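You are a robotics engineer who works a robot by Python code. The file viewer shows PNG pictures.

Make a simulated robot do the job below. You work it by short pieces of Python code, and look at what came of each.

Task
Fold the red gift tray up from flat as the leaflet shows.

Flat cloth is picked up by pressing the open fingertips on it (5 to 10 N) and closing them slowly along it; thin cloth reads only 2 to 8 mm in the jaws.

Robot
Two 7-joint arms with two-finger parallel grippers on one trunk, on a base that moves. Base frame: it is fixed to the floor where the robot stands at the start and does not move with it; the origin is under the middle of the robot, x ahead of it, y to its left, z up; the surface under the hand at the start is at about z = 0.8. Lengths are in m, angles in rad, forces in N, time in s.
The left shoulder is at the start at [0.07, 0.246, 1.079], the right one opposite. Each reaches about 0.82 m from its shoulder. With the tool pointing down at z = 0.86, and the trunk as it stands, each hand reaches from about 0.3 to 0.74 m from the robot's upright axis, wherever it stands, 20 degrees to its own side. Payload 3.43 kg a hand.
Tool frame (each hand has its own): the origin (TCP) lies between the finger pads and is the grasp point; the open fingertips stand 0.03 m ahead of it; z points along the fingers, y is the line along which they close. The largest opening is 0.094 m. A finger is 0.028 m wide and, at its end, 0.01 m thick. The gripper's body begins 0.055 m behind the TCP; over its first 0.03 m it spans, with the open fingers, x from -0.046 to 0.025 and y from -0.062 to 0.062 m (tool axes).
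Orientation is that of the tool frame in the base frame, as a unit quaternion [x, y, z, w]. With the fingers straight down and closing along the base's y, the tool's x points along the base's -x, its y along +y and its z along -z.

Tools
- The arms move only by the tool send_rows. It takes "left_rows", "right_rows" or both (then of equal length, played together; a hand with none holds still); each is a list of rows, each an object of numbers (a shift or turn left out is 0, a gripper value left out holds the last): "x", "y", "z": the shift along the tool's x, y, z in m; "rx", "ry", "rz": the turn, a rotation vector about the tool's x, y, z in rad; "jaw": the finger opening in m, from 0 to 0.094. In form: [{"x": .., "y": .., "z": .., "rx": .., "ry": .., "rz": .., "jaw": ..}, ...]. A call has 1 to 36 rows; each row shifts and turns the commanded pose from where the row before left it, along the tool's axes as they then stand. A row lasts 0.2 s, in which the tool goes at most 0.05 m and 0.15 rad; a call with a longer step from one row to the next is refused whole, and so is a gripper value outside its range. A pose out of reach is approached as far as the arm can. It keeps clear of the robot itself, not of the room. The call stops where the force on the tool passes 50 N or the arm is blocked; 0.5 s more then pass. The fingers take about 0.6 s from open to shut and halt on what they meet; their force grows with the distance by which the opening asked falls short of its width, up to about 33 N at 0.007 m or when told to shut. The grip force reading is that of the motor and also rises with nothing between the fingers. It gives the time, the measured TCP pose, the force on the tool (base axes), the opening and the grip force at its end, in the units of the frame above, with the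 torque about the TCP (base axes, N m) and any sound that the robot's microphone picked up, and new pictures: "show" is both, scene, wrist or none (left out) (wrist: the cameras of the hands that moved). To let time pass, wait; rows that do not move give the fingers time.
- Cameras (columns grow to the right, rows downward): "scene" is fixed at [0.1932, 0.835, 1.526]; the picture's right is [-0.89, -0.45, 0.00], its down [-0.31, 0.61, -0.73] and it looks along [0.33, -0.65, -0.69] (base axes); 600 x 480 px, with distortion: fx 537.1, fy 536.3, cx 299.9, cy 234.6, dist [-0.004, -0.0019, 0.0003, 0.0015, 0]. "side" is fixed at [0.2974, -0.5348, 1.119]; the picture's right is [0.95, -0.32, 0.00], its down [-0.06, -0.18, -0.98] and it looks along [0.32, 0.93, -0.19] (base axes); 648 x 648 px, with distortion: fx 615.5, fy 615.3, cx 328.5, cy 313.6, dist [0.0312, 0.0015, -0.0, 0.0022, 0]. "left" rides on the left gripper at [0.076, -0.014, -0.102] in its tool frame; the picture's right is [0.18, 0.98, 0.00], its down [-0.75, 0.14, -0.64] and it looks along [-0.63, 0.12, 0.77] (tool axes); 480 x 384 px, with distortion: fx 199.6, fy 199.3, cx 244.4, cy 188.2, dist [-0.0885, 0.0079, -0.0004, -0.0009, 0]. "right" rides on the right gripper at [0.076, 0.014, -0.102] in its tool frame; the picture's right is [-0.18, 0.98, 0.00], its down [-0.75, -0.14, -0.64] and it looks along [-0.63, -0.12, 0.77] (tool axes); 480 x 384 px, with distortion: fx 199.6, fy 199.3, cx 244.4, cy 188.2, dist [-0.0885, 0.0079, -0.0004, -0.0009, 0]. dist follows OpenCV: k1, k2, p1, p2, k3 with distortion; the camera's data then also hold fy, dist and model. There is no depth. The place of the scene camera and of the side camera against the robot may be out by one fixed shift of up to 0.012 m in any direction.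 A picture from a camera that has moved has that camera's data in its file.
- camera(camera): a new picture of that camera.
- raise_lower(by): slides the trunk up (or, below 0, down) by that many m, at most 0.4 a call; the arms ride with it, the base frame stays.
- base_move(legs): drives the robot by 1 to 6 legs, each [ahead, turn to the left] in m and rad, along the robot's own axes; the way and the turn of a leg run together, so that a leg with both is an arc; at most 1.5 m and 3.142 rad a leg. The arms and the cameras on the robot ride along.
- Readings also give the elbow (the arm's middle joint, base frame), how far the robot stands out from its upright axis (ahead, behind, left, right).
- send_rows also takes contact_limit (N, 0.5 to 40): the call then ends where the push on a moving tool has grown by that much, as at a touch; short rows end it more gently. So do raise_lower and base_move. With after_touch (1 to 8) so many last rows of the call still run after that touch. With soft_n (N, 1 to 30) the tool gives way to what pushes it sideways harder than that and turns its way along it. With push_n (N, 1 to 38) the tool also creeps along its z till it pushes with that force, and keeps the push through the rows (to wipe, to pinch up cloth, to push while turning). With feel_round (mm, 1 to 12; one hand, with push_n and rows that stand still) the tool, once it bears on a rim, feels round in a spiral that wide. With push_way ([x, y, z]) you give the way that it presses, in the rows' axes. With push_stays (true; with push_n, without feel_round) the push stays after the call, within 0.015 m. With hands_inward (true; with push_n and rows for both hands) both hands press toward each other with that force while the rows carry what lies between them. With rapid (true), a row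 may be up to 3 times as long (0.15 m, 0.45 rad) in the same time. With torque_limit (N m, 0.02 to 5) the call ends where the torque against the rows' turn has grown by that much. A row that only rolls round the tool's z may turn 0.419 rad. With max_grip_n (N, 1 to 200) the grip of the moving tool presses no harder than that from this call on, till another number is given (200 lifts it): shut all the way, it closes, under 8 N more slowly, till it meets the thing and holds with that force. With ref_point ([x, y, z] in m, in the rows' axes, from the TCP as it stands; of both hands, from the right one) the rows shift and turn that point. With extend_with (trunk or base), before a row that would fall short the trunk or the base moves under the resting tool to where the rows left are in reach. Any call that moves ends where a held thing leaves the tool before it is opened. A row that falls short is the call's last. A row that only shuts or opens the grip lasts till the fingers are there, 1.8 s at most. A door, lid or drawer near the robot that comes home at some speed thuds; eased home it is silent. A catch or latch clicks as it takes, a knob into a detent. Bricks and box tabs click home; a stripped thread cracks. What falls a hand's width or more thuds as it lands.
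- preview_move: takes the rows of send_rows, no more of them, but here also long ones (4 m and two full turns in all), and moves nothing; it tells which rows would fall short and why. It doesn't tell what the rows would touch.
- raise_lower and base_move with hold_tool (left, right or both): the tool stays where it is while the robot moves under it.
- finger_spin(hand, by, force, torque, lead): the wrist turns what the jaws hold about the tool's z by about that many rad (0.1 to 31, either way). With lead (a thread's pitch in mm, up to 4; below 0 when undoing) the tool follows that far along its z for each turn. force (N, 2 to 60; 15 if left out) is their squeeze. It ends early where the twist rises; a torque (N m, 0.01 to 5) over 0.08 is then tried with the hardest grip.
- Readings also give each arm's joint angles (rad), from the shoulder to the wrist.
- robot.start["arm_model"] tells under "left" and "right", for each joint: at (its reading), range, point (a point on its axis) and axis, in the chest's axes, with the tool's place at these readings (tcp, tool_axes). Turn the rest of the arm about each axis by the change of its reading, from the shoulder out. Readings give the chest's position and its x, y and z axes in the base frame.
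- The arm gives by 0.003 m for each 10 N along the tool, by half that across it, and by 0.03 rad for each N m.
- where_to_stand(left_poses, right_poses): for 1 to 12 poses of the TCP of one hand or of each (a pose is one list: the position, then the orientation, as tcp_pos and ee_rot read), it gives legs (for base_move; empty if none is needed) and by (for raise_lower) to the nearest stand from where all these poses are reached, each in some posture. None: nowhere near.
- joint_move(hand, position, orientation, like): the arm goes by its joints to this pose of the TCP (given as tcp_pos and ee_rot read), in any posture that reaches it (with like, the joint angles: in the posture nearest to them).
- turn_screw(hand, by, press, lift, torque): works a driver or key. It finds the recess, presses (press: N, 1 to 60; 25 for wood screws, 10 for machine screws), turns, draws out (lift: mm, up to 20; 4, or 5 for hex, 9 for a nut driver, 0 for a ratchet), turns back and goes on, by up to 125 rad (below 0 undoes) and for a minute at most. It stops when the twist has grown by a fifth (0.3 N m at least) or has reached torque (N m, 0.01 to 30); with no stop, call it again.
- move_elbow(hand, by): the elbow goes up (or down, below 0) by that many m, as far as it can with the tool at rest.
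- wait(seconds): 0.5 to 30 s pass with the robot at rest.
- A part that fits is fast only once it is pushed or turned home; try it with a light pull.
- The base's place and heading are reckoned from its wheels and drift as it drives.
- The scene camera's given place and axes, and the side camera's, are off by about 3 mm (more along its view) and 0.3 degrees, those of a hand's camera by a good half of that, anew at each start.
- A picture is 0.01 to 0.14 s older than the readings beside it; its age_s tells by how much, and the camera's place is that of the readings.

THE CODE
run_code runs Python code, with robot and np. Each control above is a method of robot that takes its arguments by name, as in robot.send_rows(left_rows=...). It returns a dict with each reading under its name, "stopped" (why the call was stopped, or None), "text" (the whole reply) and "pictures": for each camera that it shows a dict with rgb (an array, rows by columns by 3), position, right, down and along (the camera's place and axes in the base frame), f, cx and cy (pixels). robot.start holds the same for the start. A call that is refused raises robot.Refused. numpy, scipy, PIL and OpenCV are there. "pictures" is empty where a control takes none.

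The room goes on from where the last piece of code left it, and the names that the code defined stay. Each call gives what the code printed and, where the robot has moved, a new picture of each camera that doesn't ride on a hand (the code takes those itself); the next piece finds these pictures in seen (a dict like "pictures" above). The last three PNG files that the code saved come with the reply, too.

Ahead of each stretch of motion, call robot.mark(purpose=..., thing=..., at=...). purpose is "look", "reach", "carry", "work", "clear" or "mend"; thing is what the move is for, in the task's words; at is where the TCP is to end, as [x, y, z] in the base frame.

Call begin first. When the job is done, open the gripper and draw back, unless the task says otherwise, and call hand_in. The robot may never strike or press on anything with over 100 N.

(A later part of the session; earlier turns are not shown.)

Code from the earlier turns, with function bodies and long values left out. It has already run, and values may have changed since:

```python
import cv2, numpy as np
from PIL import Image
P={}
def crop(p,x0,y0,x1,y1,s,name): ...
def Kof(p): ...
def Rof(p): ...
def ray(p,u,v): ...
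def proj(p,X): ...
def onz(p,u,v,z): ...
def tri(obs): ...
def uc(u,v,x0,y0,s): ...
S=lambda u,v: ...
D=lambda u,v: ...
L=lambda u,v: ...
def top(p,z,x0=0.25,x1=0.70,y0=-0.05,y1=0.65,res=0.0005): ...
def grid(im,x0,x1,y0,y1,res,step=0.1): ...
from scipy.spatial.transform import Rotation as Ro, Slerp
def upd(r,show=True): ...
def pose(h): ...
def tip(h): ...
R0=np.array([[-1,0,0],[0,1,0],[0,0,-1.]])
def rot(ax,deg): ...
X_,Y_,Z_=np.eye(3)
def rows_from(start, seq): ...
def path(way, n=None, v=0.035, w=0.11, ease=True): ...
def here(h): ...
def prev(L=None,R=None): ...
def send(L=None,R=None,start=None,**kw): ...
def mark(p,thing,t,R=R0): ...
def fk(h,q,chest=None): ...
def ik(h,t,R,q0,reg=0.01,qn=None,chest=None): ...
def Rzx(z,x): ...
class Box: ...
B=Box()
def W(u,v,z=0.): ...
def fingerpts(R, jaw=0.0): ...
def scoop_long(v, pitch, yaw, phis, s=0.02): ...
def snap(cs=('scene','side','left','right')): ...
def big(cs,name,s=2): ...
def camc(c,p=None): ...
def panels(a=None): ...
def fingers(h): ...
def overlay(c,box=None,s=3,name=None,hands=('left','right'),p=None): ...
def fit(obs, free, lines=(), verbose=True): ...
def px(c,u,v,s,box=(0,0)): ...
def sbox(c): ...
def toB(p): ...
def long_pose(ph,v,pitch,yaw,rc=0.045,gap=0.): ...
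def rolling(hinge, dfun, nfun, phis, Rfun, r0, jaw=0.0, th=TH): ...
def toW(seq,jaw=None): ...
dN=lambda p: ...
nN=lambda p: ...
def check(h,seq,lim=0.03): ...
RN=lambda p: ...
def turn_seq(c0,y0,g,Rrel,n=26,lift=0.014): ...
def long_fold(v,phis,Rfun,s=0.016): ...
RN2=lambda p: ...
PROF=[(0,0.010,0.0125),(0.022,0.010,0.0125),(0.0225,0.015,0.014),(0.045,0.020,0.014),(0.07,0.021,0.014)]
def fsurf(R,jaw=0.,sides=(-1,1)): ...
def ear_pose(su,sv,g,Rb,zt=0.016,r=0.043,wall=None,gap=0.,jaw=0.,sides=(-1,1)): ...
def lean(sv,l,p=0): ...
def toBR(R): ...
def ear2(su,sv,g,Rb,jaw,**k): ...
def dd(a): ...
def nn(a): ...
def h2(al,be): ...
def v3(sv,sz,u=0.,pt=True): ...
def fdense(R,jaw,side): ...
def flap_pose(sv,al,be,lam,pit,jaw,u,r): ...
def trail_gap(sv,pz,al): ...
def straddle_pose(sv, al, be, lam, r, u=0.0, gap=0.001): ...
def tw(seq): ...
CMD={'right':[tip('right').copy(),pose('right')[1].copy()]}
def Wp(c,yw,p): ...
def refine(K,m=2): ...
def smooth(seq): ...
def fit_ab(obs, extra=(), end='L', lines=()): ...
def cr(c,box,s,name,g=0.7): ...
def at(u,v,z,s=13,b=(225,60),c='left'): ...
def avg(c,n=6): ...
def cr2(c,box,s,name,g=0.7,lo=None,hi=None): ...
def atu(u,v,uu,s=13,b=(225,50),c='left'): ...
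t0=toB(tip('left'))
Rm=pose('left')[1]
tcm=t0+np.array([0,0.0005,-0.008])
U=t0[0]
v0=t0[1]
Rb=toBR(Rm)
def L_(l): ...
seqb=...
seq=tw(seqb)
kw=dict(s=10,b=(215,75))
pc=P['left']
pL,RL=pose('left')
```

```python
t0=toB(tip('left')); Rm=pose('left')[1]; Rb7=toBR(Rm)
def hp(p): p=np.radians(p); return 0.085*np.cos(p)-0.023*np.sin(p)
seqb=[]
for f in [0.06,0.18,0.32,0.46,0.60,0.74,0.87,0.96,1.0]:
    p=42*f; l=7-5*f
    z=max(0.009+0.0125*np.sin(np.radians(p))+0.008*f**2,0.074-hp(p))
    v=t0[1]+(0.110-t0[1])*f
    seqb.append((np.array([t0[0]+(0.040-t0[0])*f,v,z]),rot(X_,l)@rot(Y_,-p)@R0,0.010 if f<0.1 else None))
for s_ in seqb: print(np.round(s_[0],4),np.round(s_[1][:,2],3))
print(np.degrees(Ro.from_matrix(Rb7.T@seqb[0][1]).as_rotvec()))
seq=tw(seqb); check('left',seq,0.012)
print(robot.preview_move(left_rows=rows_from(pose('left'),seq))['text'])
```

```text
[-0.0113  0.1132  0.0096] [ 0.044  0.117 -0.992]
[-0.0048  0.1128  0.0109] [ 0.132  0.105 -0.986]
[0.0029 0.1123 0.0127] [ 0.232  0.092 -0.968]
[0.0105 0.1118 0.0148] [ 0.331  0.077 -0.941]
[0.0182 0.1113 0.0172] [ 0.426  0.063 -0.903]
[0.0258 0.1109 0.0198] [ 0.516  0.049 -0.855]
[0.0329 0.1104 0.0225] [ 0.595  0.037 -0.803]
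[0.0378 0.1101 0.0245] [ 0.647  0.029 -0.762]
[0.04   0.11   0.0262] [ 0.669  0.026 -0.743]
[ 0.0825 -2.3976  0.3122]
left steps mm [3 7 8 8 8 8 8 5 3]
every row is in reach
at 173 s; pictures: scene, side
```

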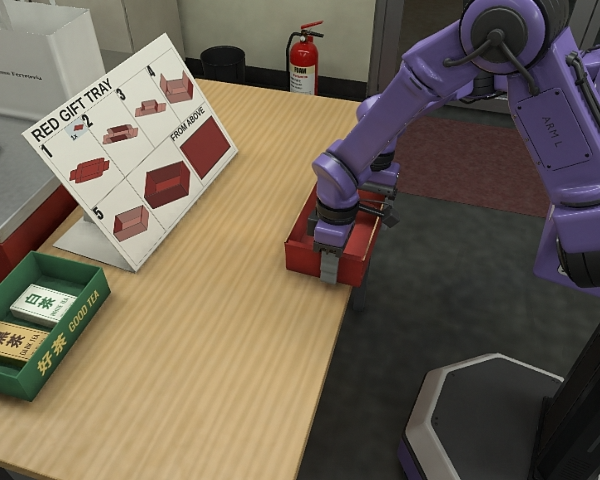

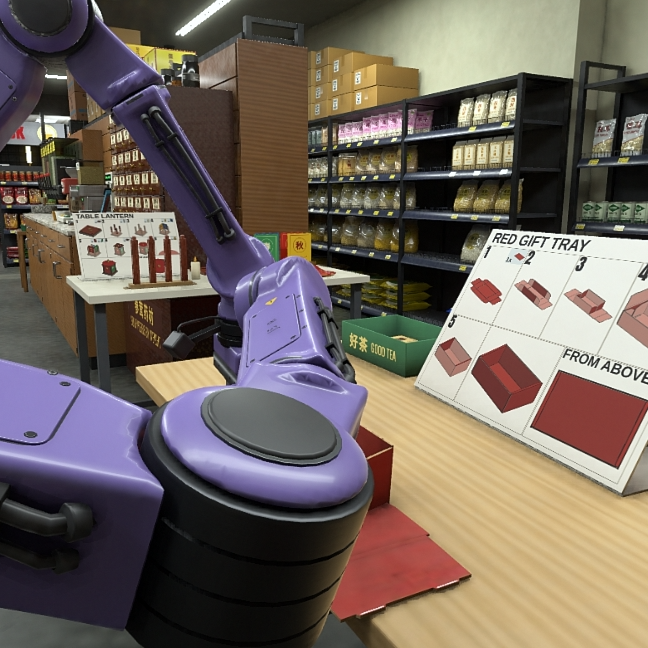

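```python
mark('work','left inner wall and its tabs',seq[-1][0],seq[-1][1])
r=send(L=seq,max_grip_n=4,contact_limit=14,show='both')
snap(); avg('left',4); avg('scene',6)
cr2('scene',(275,190,405,300),8,'a.png',0.7,10,190)
overlay('left',s=2,name='b.png')
print(toB(tip('left')),toBR(pose('left')[1]))
```

```text
t 176.2 stopped: None
  left tip [0.4904 0.224  0.8275] z [ 0.6587  0.1158 -0.7434] F [-3.1, -0.2, 0.7] M [-0.16, 0.13, -0.14] jaw 0.0161 4.2 q [2.62, -0.229, 0.113, 2.361, 0.199, 0.541, -0.106]
  right tip [0.4429 0.0503 0.8035] z [-0.0025  0.1679 -0.9858] F [2.7, -0.5, 21.8] M [-0.07, -0.93, -0.06] jaw 0.0725 1.4 q [1.244, 0.302, 1.754, 1.689, 0.731, 1.841, -0.958]
left joints allow a turn about the tool's z of: [0.0, -5.061]
chest position: [-0.0026, 0.0004, 1.076]
stops so far: 2, the hardest at 61 N
[0.0398 0.1109 0.0255] [[-0.7437  0.0061  0.6685]
 [ 0.0267  0.9994  0.0207]
 [-0.668   0.0333 -0.7434]]
at 176 s; pictures: scene, side, a.png, b.png
```

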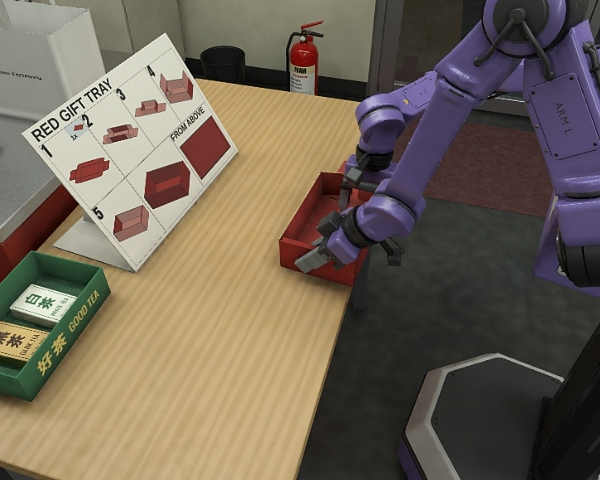

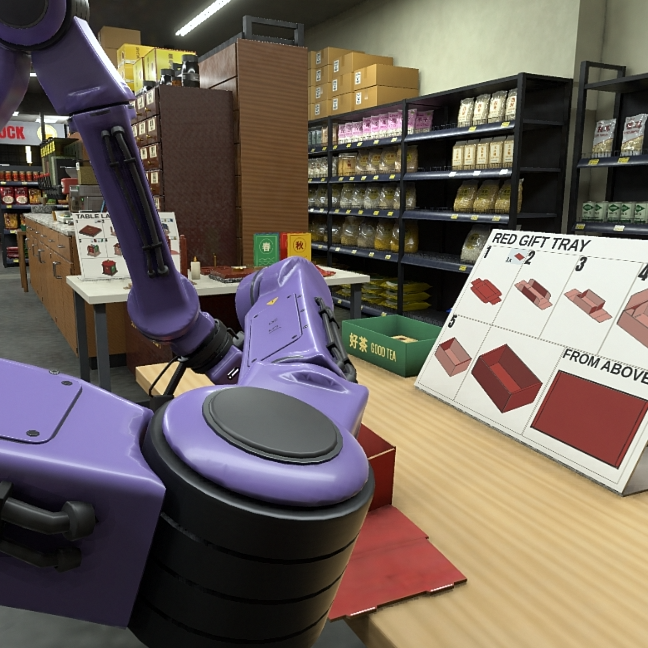

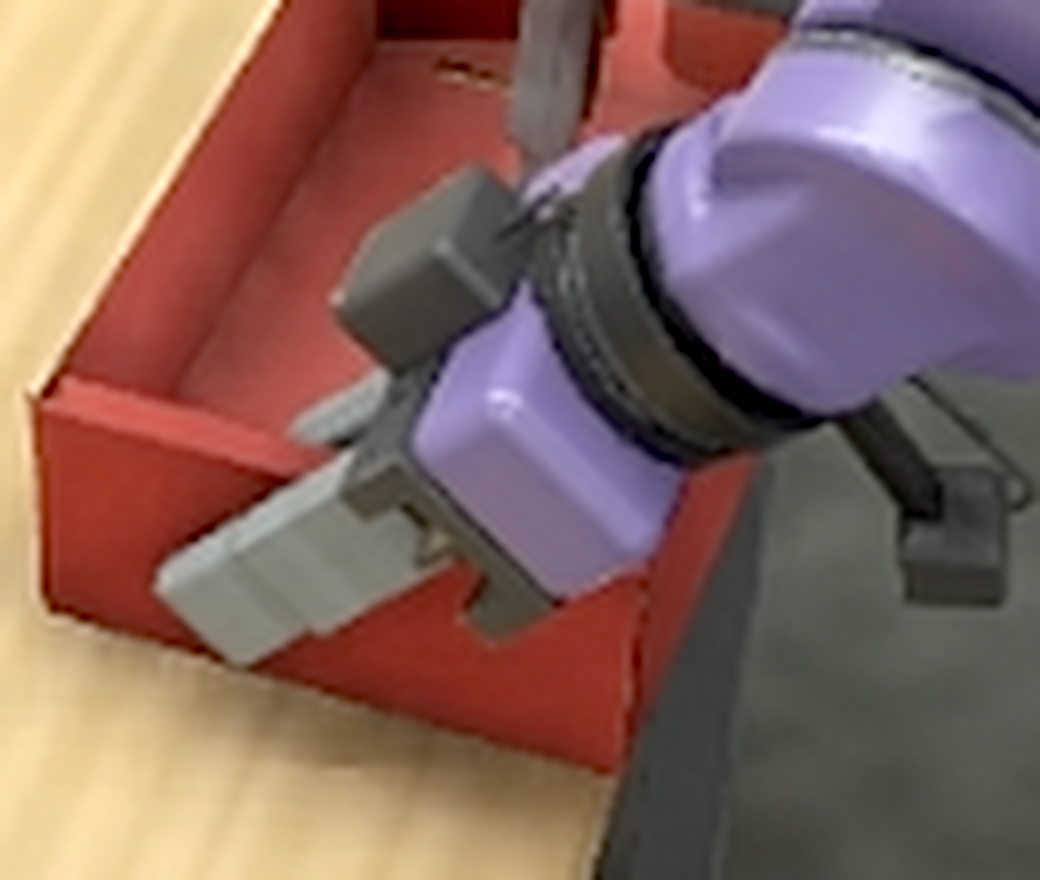

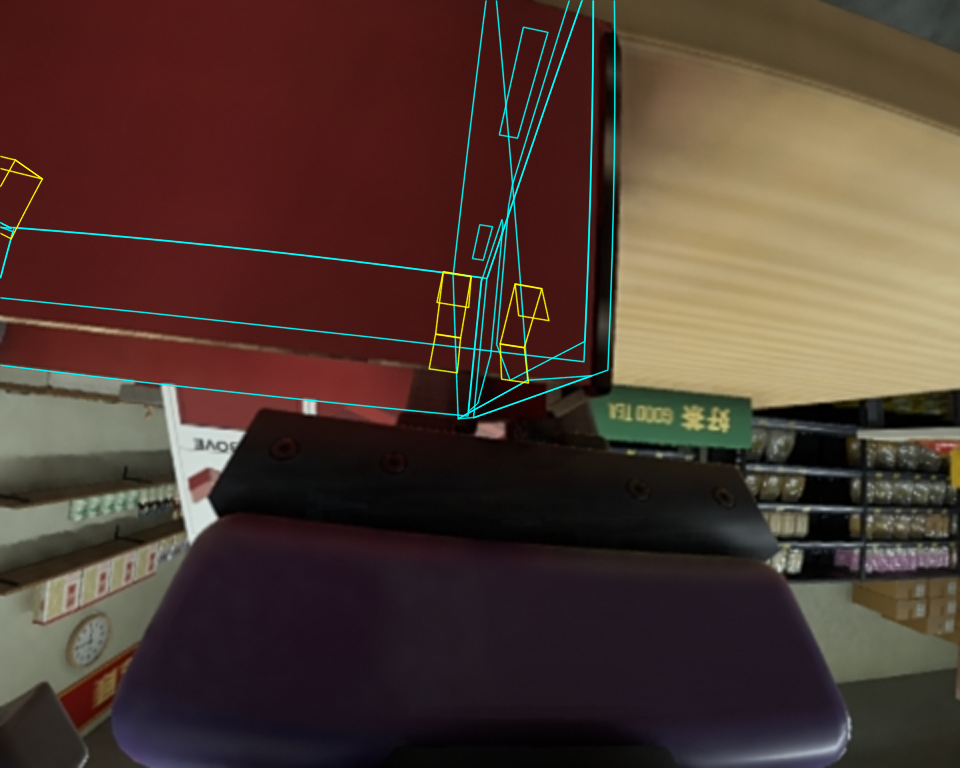

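```python
avg('left',10)
cr2('left',(215,160,325,235),9,'b.png',0.45,0,120)
bs=(275,190)
obs=[('scene','L',2,*px('scene',32,395,8,bs)),('scene','L',1,*px('scene',47,605,8,bs)),('scene','L',0,*px('scene',615,772,8,bs)),('scene','F',0,*px('scene',378,42,8,bs)),('scene','slotR1','c',*px('scene',485,78,8,bs))]
B.a.update(L=90,Ls=62,Li=118)
fit(obs,['x','y','yaw'])
overlay('scene',box=(265,160,405,300),s=7,name='a.png')
overlay('right',s=2,name='c.png')
print(toB(tip('left')),toBR(pose('left')[1]))
```

```text
{'x': np.float64(474.6), 'y': np.float64(111.5), 'yaw': np.float64(5.1)} rms mm 0.69
[0.0257 0.1106 0.0255] [[-0.744  -0.0484  0.6664]
 [-0.0138  0.9983  0.0571]
 [-0.668   0.0333 -0.7434]]
at 176 s; pictures: b.png, a.png, c.png
```

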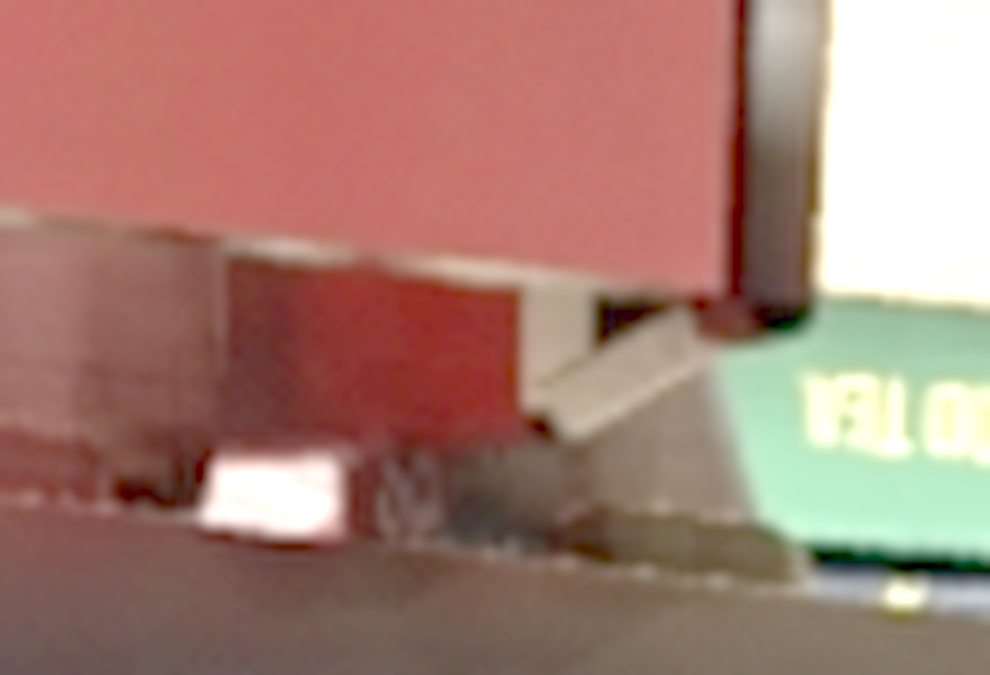

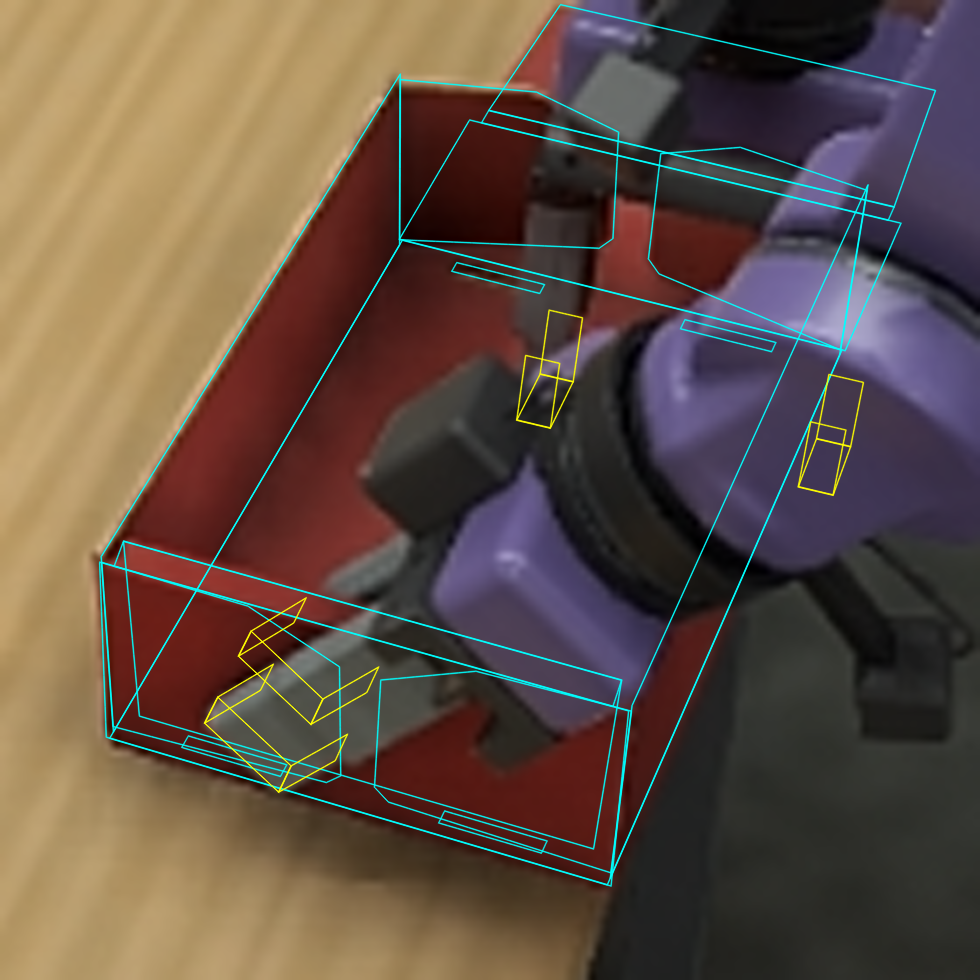

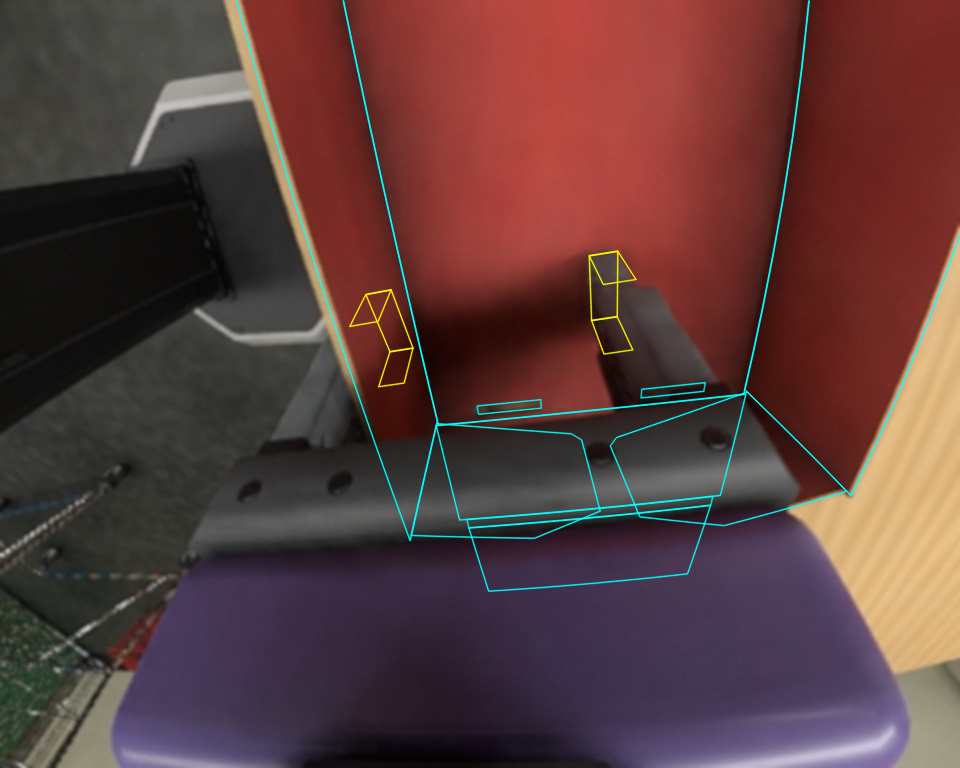

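```python
Rm=pose('left')[1]; dn=Rm.T@np.array([0,0,-1.]); pw=list(map(float,dn))
def rw(d): return dict(x=float(dn[0]*d),y=float(dn[1]*d),z=float(dn[2]*d))
rows=[rw(0.003),rw(0.003),rw(0.002)]+[dict() for _ in range(5)]
mark('work','left inner wall and its tabs',tip('left')-[0,0,0.008],Rm)
r=upd(robot.send_rows(left_rows=rows,push_n=22,push_way=pw,max_grip_n=6,show='both'))
snap(); avg('left',8); avg('scene',4)
cr2('left',(215,160,325,235),9,'b.png',0.45,0,120)
overlay('scene',box=(265,160,405,300),s=7,name='a.png')
print(toB(tip('left')))
```

```text
t 178.0 stopped: None
  left tip [0.4893 0.2229 0.8197] z [ 0.6451  0.1197 -0.7546] F [0.5, 1.5, 21.6] M [-0.19, 0.96, 0.02] jaw 0.017 5.5 q [2.592, -0.229, 0.108, 2.342, 0.211, 0.525, -0.105]
  right tip [0.4426 0.0503 0.8033] z [ 0.001   0.1724 -0.985 ] F [4.1, 1.5, 22.6] M [-0.03, -1.03, 0.03] jaw 0.0733 2.6 q [1.243, 0.304, 1.754, 1.689, 0.73, 1.836, -0.958]
left joints allow a turn about the tool's z of: [0.0, -5.061]
chest position: [-0.0028, -0.0019, 1.0776]
stops so far: 2, the hardest at 61 N
[0.0245 0.1097 0.0177]
at 178 s; pictures: scene, side, b.png, a.png
```

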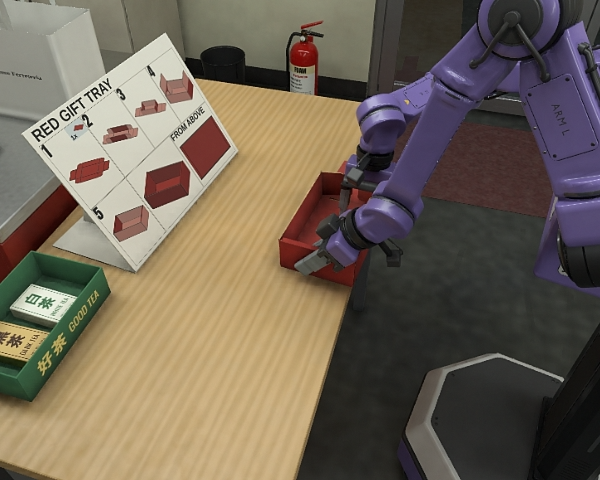

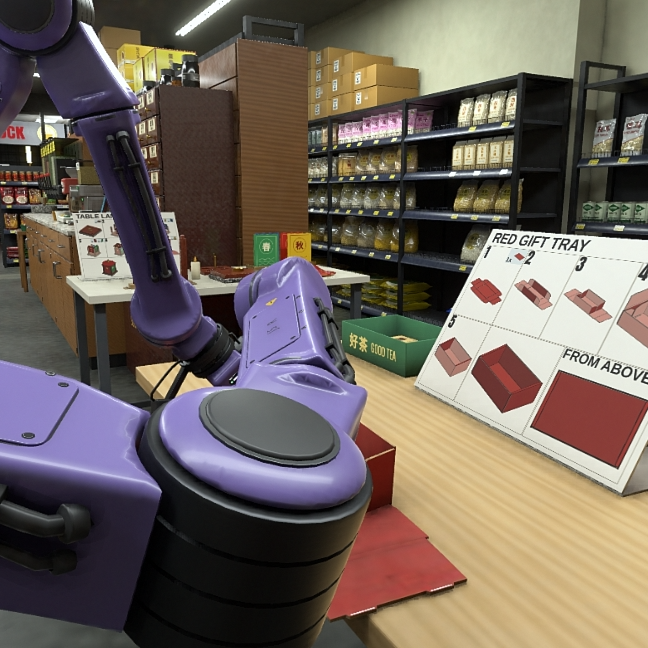

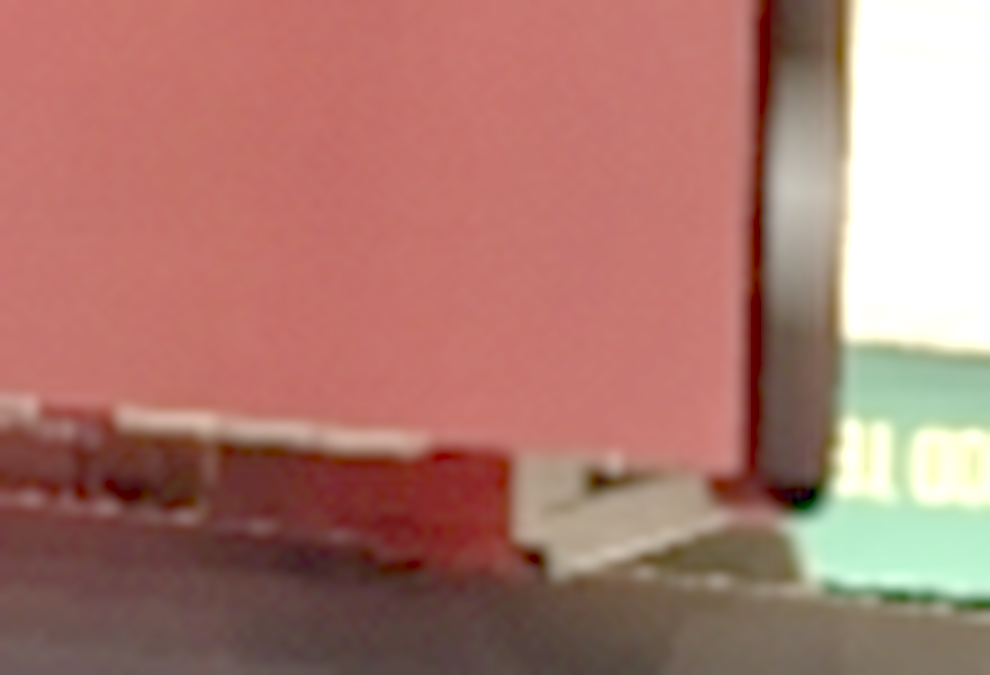

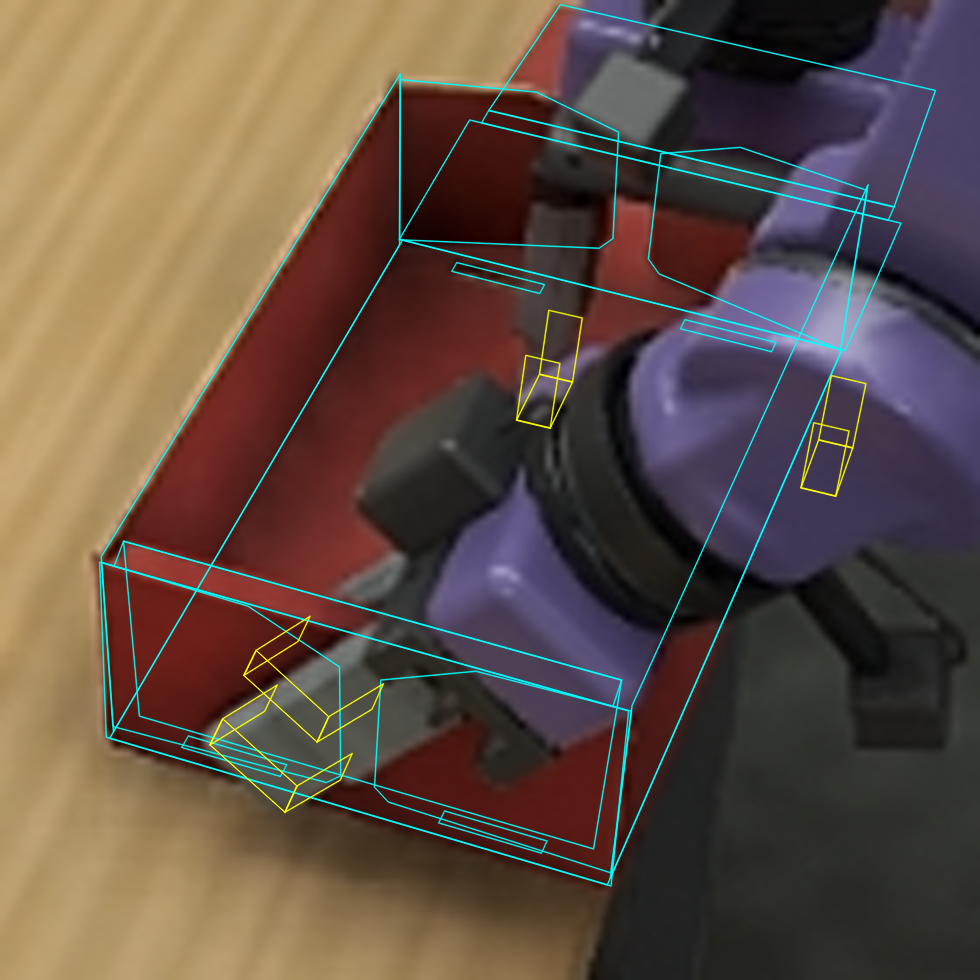

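```python
rows=[dict(jaw=0.0)]+[dict() for _ in range(6)]
r=upd(robot.send_rows(left_rows=rows,push_n=20,push_way=pw,max_grip_n=24,show='both'))
snap(); avg('left',8); avg('scene',4)
cr2('left',(215,160,325,235),9,'b.png',0.45,0,120)
overlay('scene',box=(265,160,405,300),s=7,name='a.png')
print(toB(tip('left')),toBR(pose('left')[1]))
```

```text
t 179.8 stopped: None
  left tip [0.4894 0.2226 0.8197] z [ 0.6484  0.1057 -0.7539] F [-0.6, 4.2, 19.2] M [-0.45, 0.76, -0.58] jaw 0.015 18.3 q [2.592, -0.213, 0.105, 2.346, 0.185, 0.536, -0.108]
  right tip [0.4427 0.0502 0.8033] z [-0.0001  0.171  -0.9853] F [4.1, 0.5, 21.8] M [-0.03, -1.04, 0.02] jaw 0.0733 1.9 q [1.243, 0.304, 1.754, 1.691, 0.73, 1.838, -0.958]
left joints allow a turn about the tool's z of: [0.0, -5.061]
chest position: [-0.0027, -0.0015, 1.0775]
stops so far: 2, the hardest at 61 N
[0.0245 0.1093 0.0177] [[-0.7544 -0.0397  0.6553]
 [-0.011   0.9988  0.0479]
 [-0.6564  0.0289 -0.7539]]
at 180 s; pictures: scene, side, b.png, a.png
```

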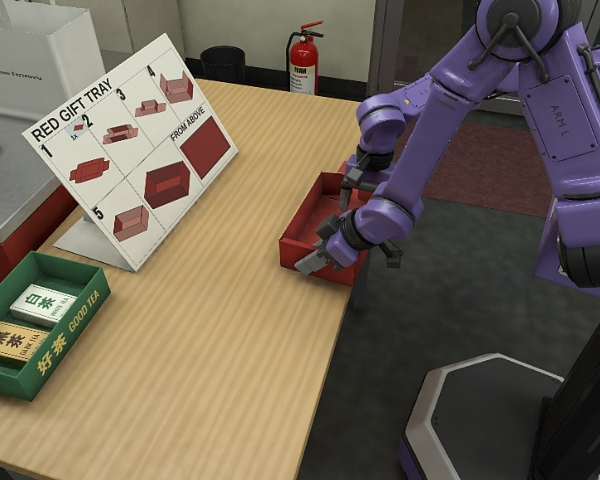

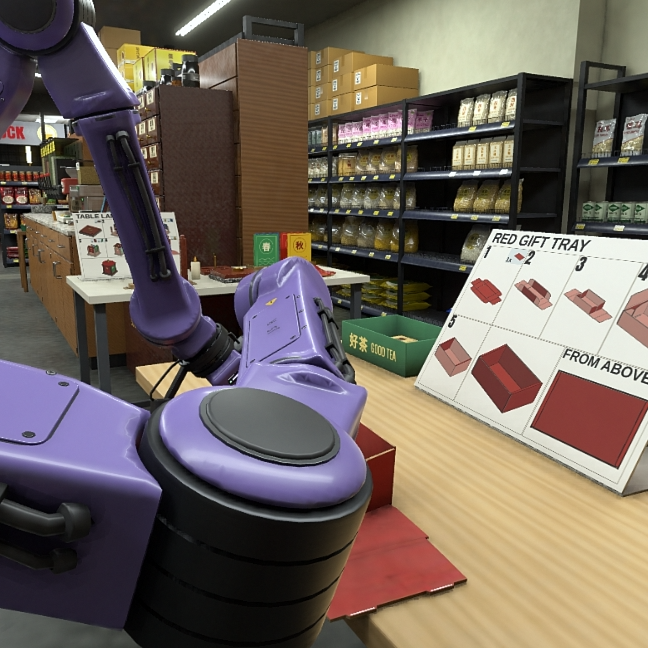

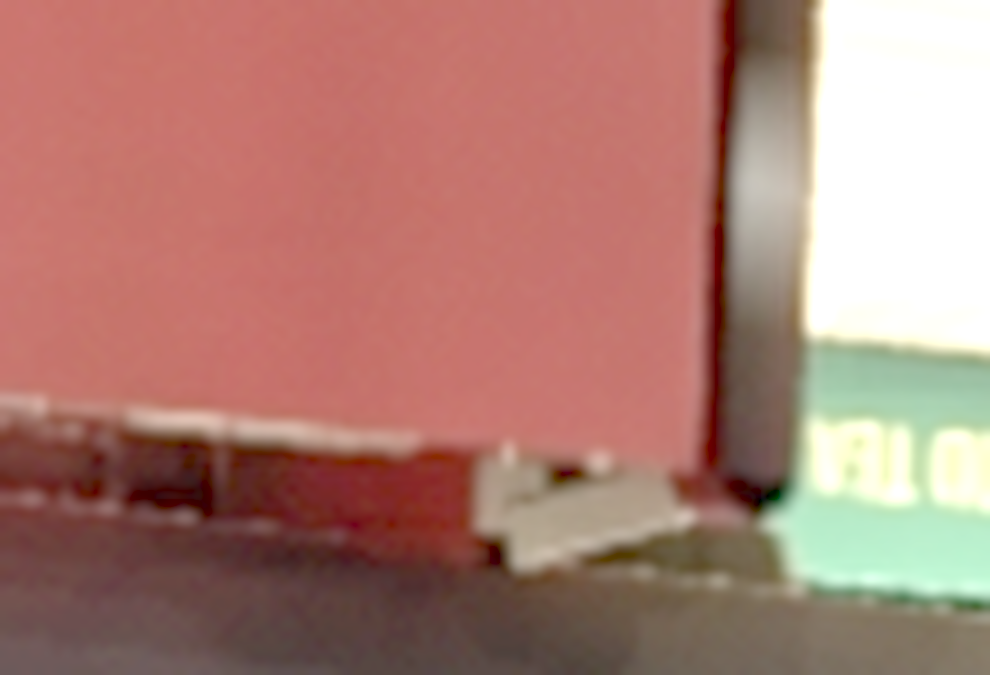

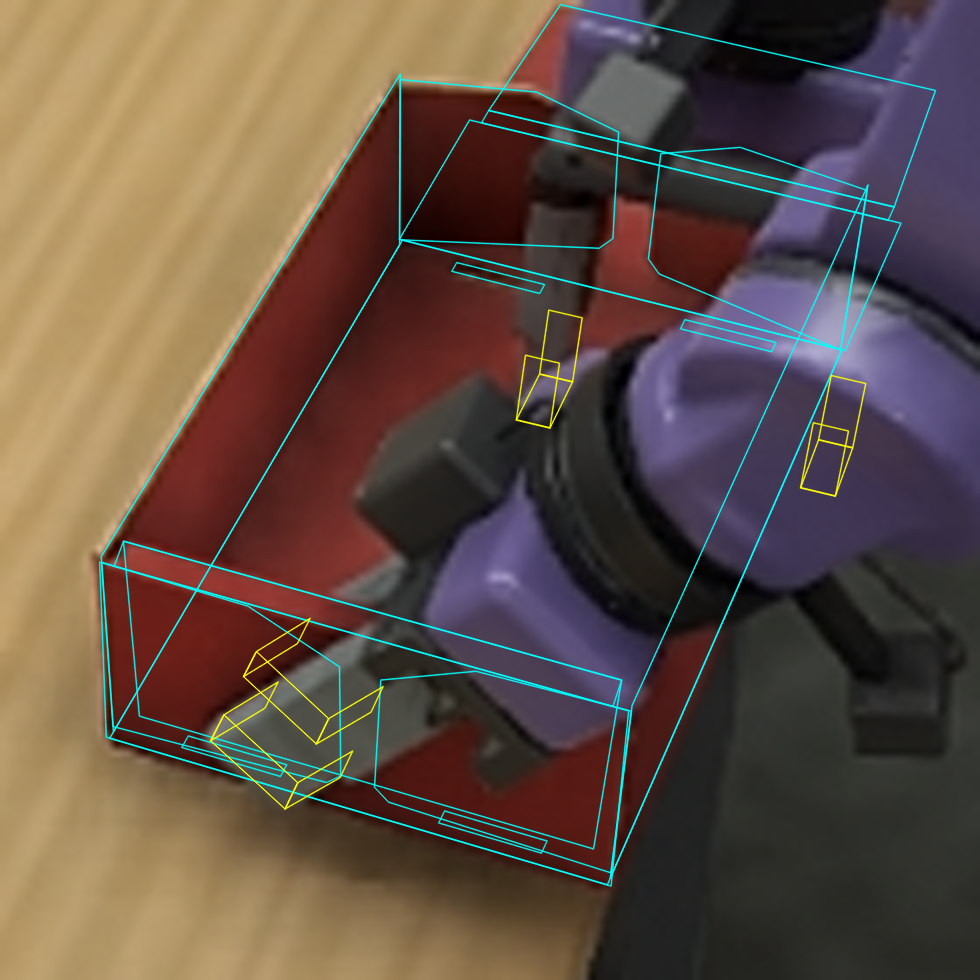

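```python
Rcmd=rot(Z_,8.2)@rot(X_,2)@rot(Y_,-42)@R0
tcmd=np.array([0.4904,0.2235,0.812]); tb=toB(tcmd); print(tb)
Ra=rot(X_,1)@rot(Y_,-42)@R0; Rc_b=toBR(Rcmd)
sl=Slerp([0,1],Ro.from_matrix([Rc_b,Ra]))
seqb=[(tb+[0,0,0.006],Rc_b,None),(tb+[0,-0.001,0.011],sl(0.2).as_matrix(),None),(np.array([tb[0],0.1075,0.0225]),sl(0.65).as_matrix(),0.018),(np.array([tb[0],0.1055,0.023]),Ra,None),(np.array([tb[0],0.1055,0.023]),Ra,None)]
seq=tw(seqb)
mark('mend','left inner wall and its tabs',seq[-1][0],seq[-1][1])
r=send(L=seq,start={'left':(tcmd-0.03*Rcmd[:,2],Rcmd)},max_grip_n=7,show='both')
snap(); avg('left',8); avg('right',8)
cr2('left',(215,160,325,235),9,'b.png',0.45,0,120)
cr2('left',(250,0,330,215),5,'a.png',0.45,0,120)
cr2('right',(225,190,285,225),16,'c.png',0.7)
print(toB(tip('left')),toBR(pose('left')[1]))
CMD['left']=[seq[-1][0],seq[-1][1]]
```

```text
[0.0257 0.1102 0.01  ]
t 181.5 stopped: None
  left tip [0.4924 0.2222 0.8264] z [ 0.6659  0.0772 -0.7421] F [-0.8, 3.4, 0.8] M [-0.12, 0.06, -0.08] jaw 0.0171 2.4 q [2.606, -0.138, 0.115, 2.365, 0.157, 0.578, -0.195]
  right tip [0.4429 0.0503 0.8035] z [-0.0014  0.1695 -0.9855] F [1.1, -1.0, 22.2] M [-0.09, -1.0, -0.03] jaw 0.0729 1.6 q [1.244, 0.305, 1.754, 1.693, 0.731, 1.841, -0.958]
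left joints allow a turn about the tool's z of: [0.349, -5.061]
chest position: [-0.0019, 0.001, 1.0769]
stops so far: 2, the hardest at 61 N
[0.0275 0.1087 0.0244] [[-0.7423 -0.0048  0.6701]
 [ 0.0097  0.9998  0.018 ]
 [-0.67    0.0198 -0.7421]]
at 182 s; pictures: scene, side, b.png, a.png, c.png
```

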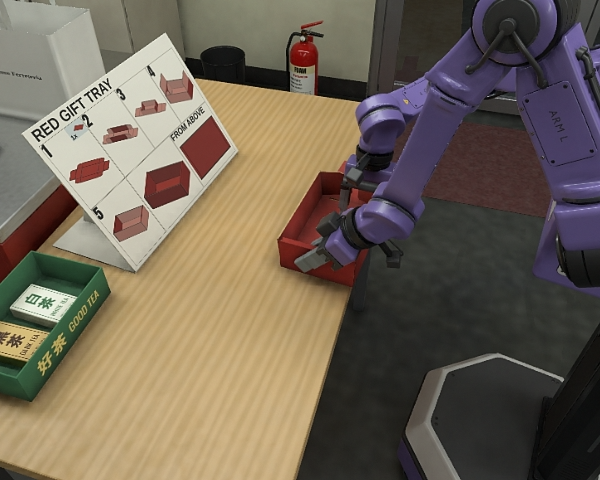

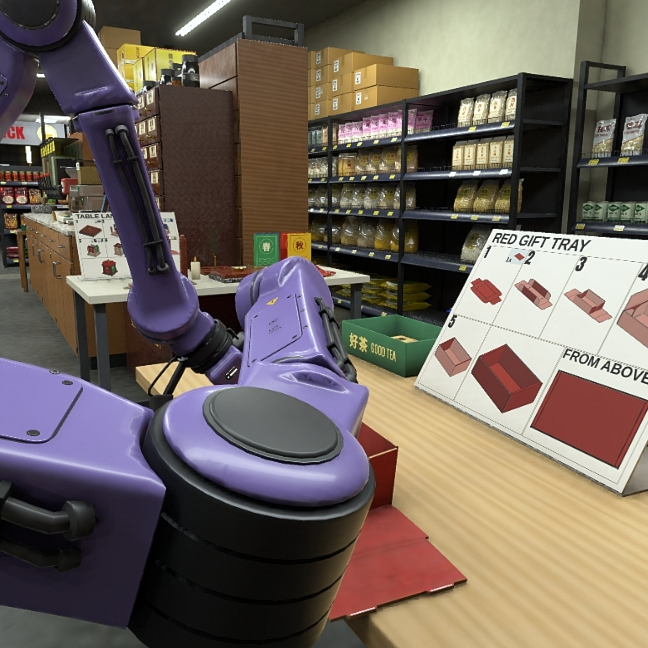

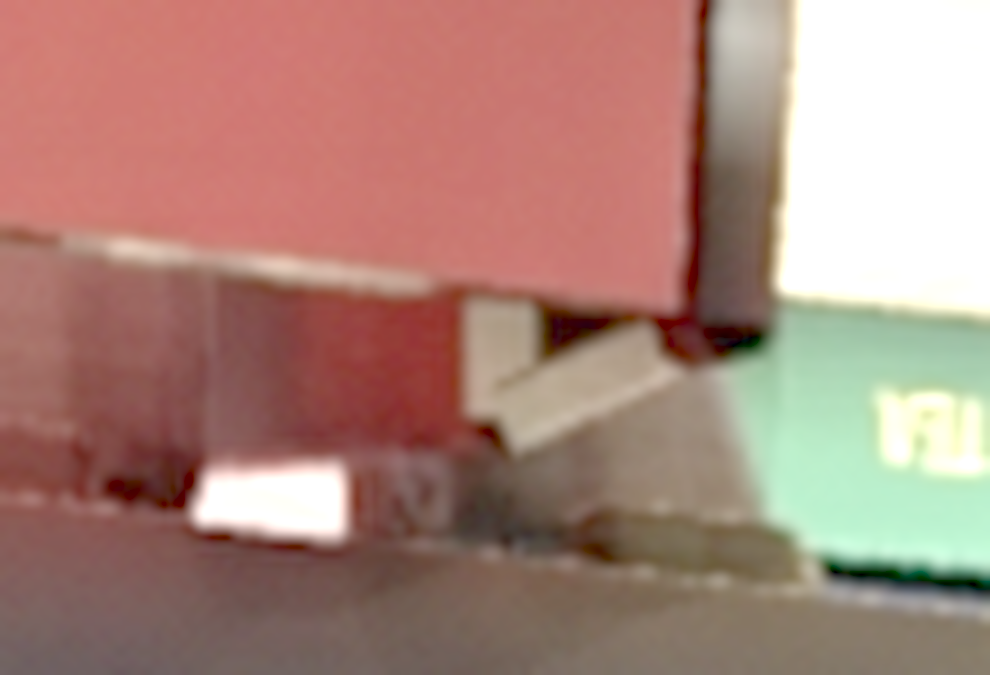

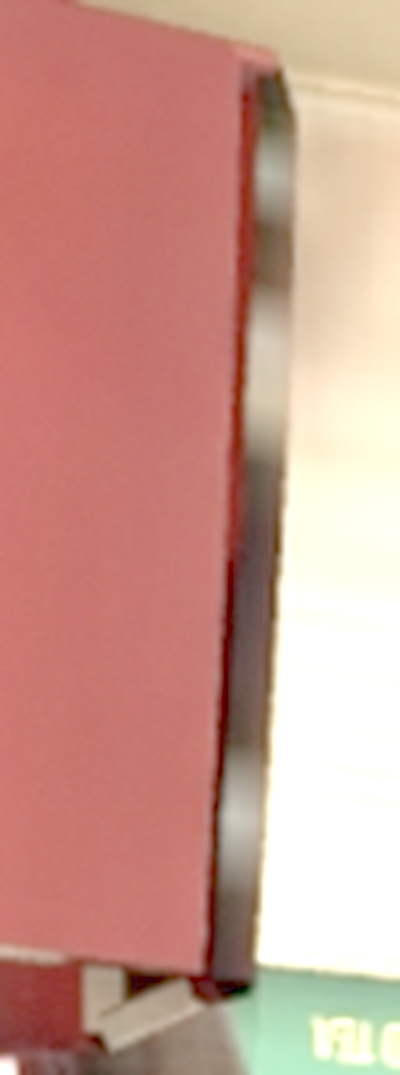

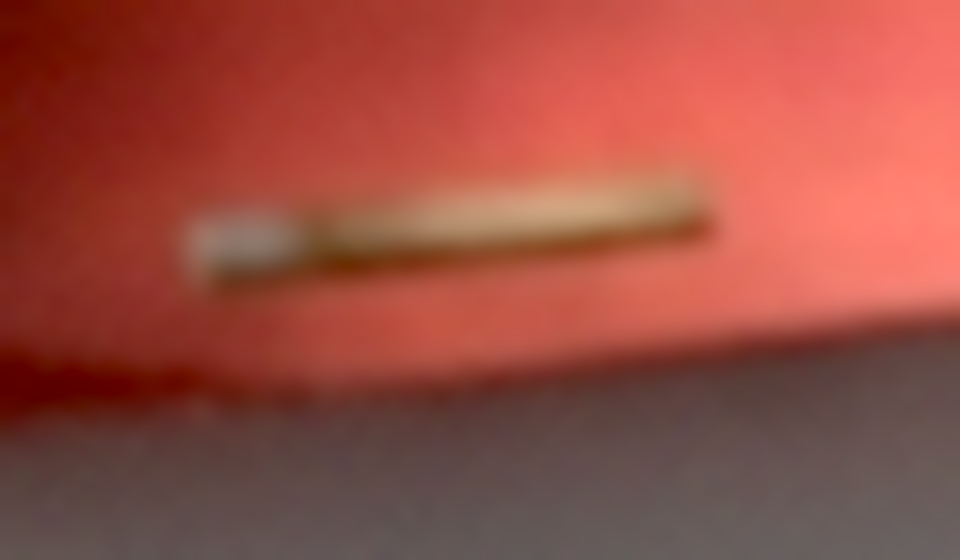

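```python
Rm=pose('left')[1]; dn=Rm.T@np.array([0,0,-1.]); pw=list(map(float,dn))
rows=[rw(0.003),rw(0.003),rw(0.002)]+[dict() for _ in range(4)]
mark('work','left inner wall and its tabs',tip('left')-[0,0,0.008],Rm)
r=upd(robot.send_rows(left_rows=rows,push_n=16,push_way=pw,show='both'))
snap(); avg('left',8)
cr2('left',(215,160,325,235),9,'b.png',0.45,0,120)
print(toB(tip('left')),toBR(pose('left')[1]))
for q in [(450,185),(450,268),(205,215),(205,285),(705,170),(712,238)]: print(at(*q,0.001,s=16,b=(225,190),c='right'))
```

```text
t 184.0 stopped: None
  left tip [0.4903 0.2196 0.819 ] z [ 0.6468  0.0701 -0.7594] F [0.8, 0.6, 15.1] M [-0.05, 0.75, -0.02] jaw 0.02 0.1 q [2.585, -0.126, 0.11, 2.351, 0.154, 0.553, -0.194]
  right tip [0.4427 0.0501 0.8034] z [-0.0014  0.1695 -0.9855] F [2.7, 0.9, 20.7] M [-0.03, -0.92, 0.03] jaw 0.073 2.0 q [1.243, 0.304, 1.754, 1.689, 0.731, 1.838, -0.958]
left joints allow a turn about the tool's z of: [0.349, -5.061]
chest position: [-0.0035, -0.0001, 1.0769]
stops so far: 2, the hardest at 61 N
[0.0252 0.1063 0.017 ] [[-0.7596 -0.0006  0.6504]
 [ 0.01    0.9999  0.0126]
 [-0.6504  0.0161 -0.7594]]
[ -36.4 -103.4    1. ]
[ -37.  -108.9    1. ]
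[ -50.  -103.8    1. ]
[ -50.6 -108.4    1. ]
[ -22.6 -104.1    1. ]
[ -22.5 -108.6    1. ]
at 184 s; pictures: scene, side, b.png
```

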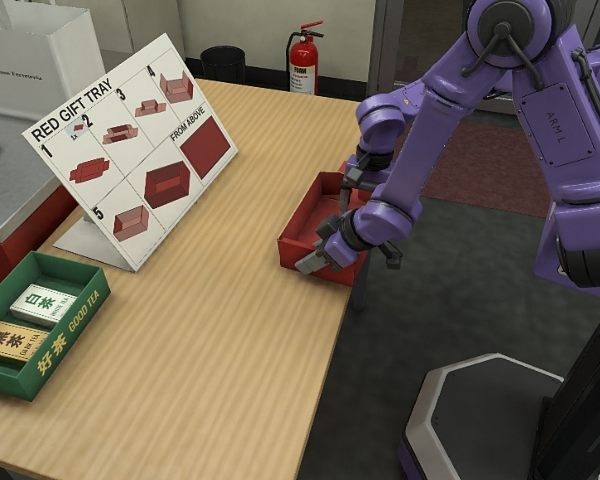

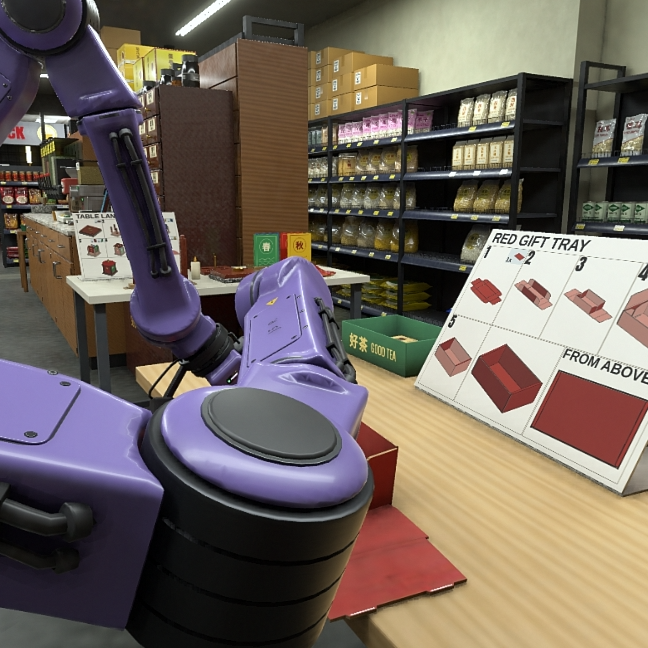

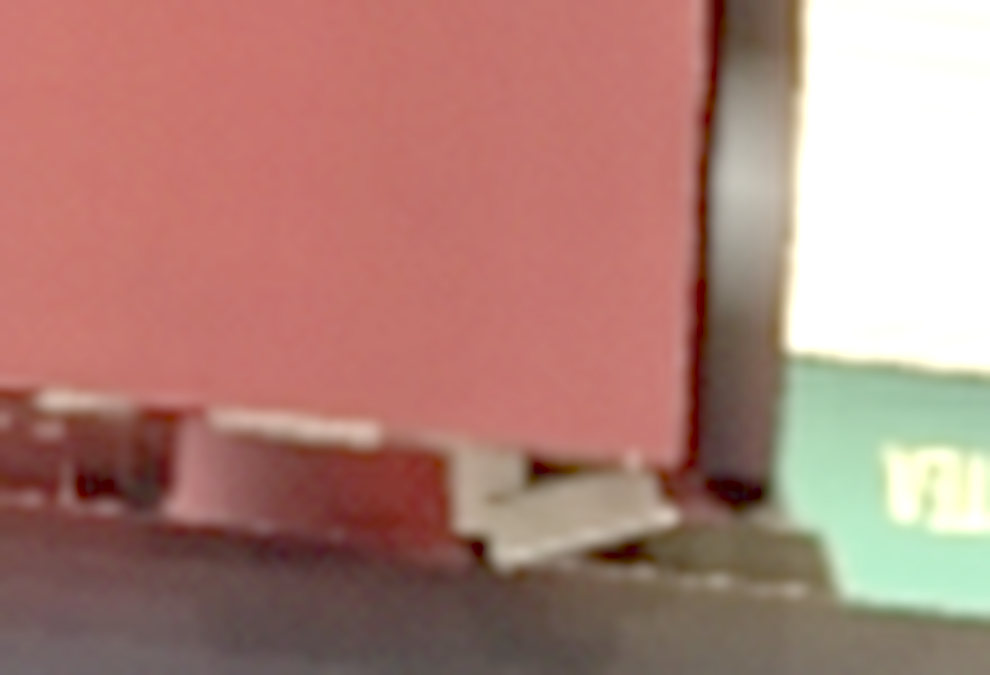

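```python
rows=[dict(y=0.0005,jaw=0.010),dict(y=0.0005),dict(y=0.0005),dict(y=0.0003)]+[dict() for _ in range(5)]
r=upd(robot.send_rows(left_rows=rows,push_n=16,push_way=pw,max_grip_n=7.5,show='both'))
snap(); avg('left',8)
cr2('left',(215,160,325,235),9,'b.png',0.45,0,120)
print(toB(tip('left')),toBR(pose('left')[1]))
```

```text
t 186.2 stopped: None
  left tip [0.4904 0.2199 0.8191] z [ 0.6466  0.0715 -0.7595] F [-0.5, -2.6, 16.1] M [-0.29, 0.81, 0.08] jaw 0.0176 7.6 q [2.583, -0.127, 0.11, 2.349, 0.155, 0.555, -0.192]
  right tip [0.4427 0.0502 0.8035] z [-0.0016  0.1723 -0.9851] F [3.0, 1.3, 21.6] M [-0.02, -0.96, 0.01] jaw 0.0731 1.5 q [1.243, 0.304, 1.754, 1.689, 0.733, 1.838, -0.96]
left joints allow a turn about the tool's z of: [0.349, -5.061]
chest position: [-0.0036, -0.0005, 1.077]
stops so far: 2, the hardest at 61 N
[0.0253 0.1066 0.0171] [[-0.7596 -0.0043  0.6504]
 [ 0.0063  0.9999  0.014 ]
 [-0.6504  0.0147 -0.7595]]
at 186 s; pictures: scene, side, b.png
```

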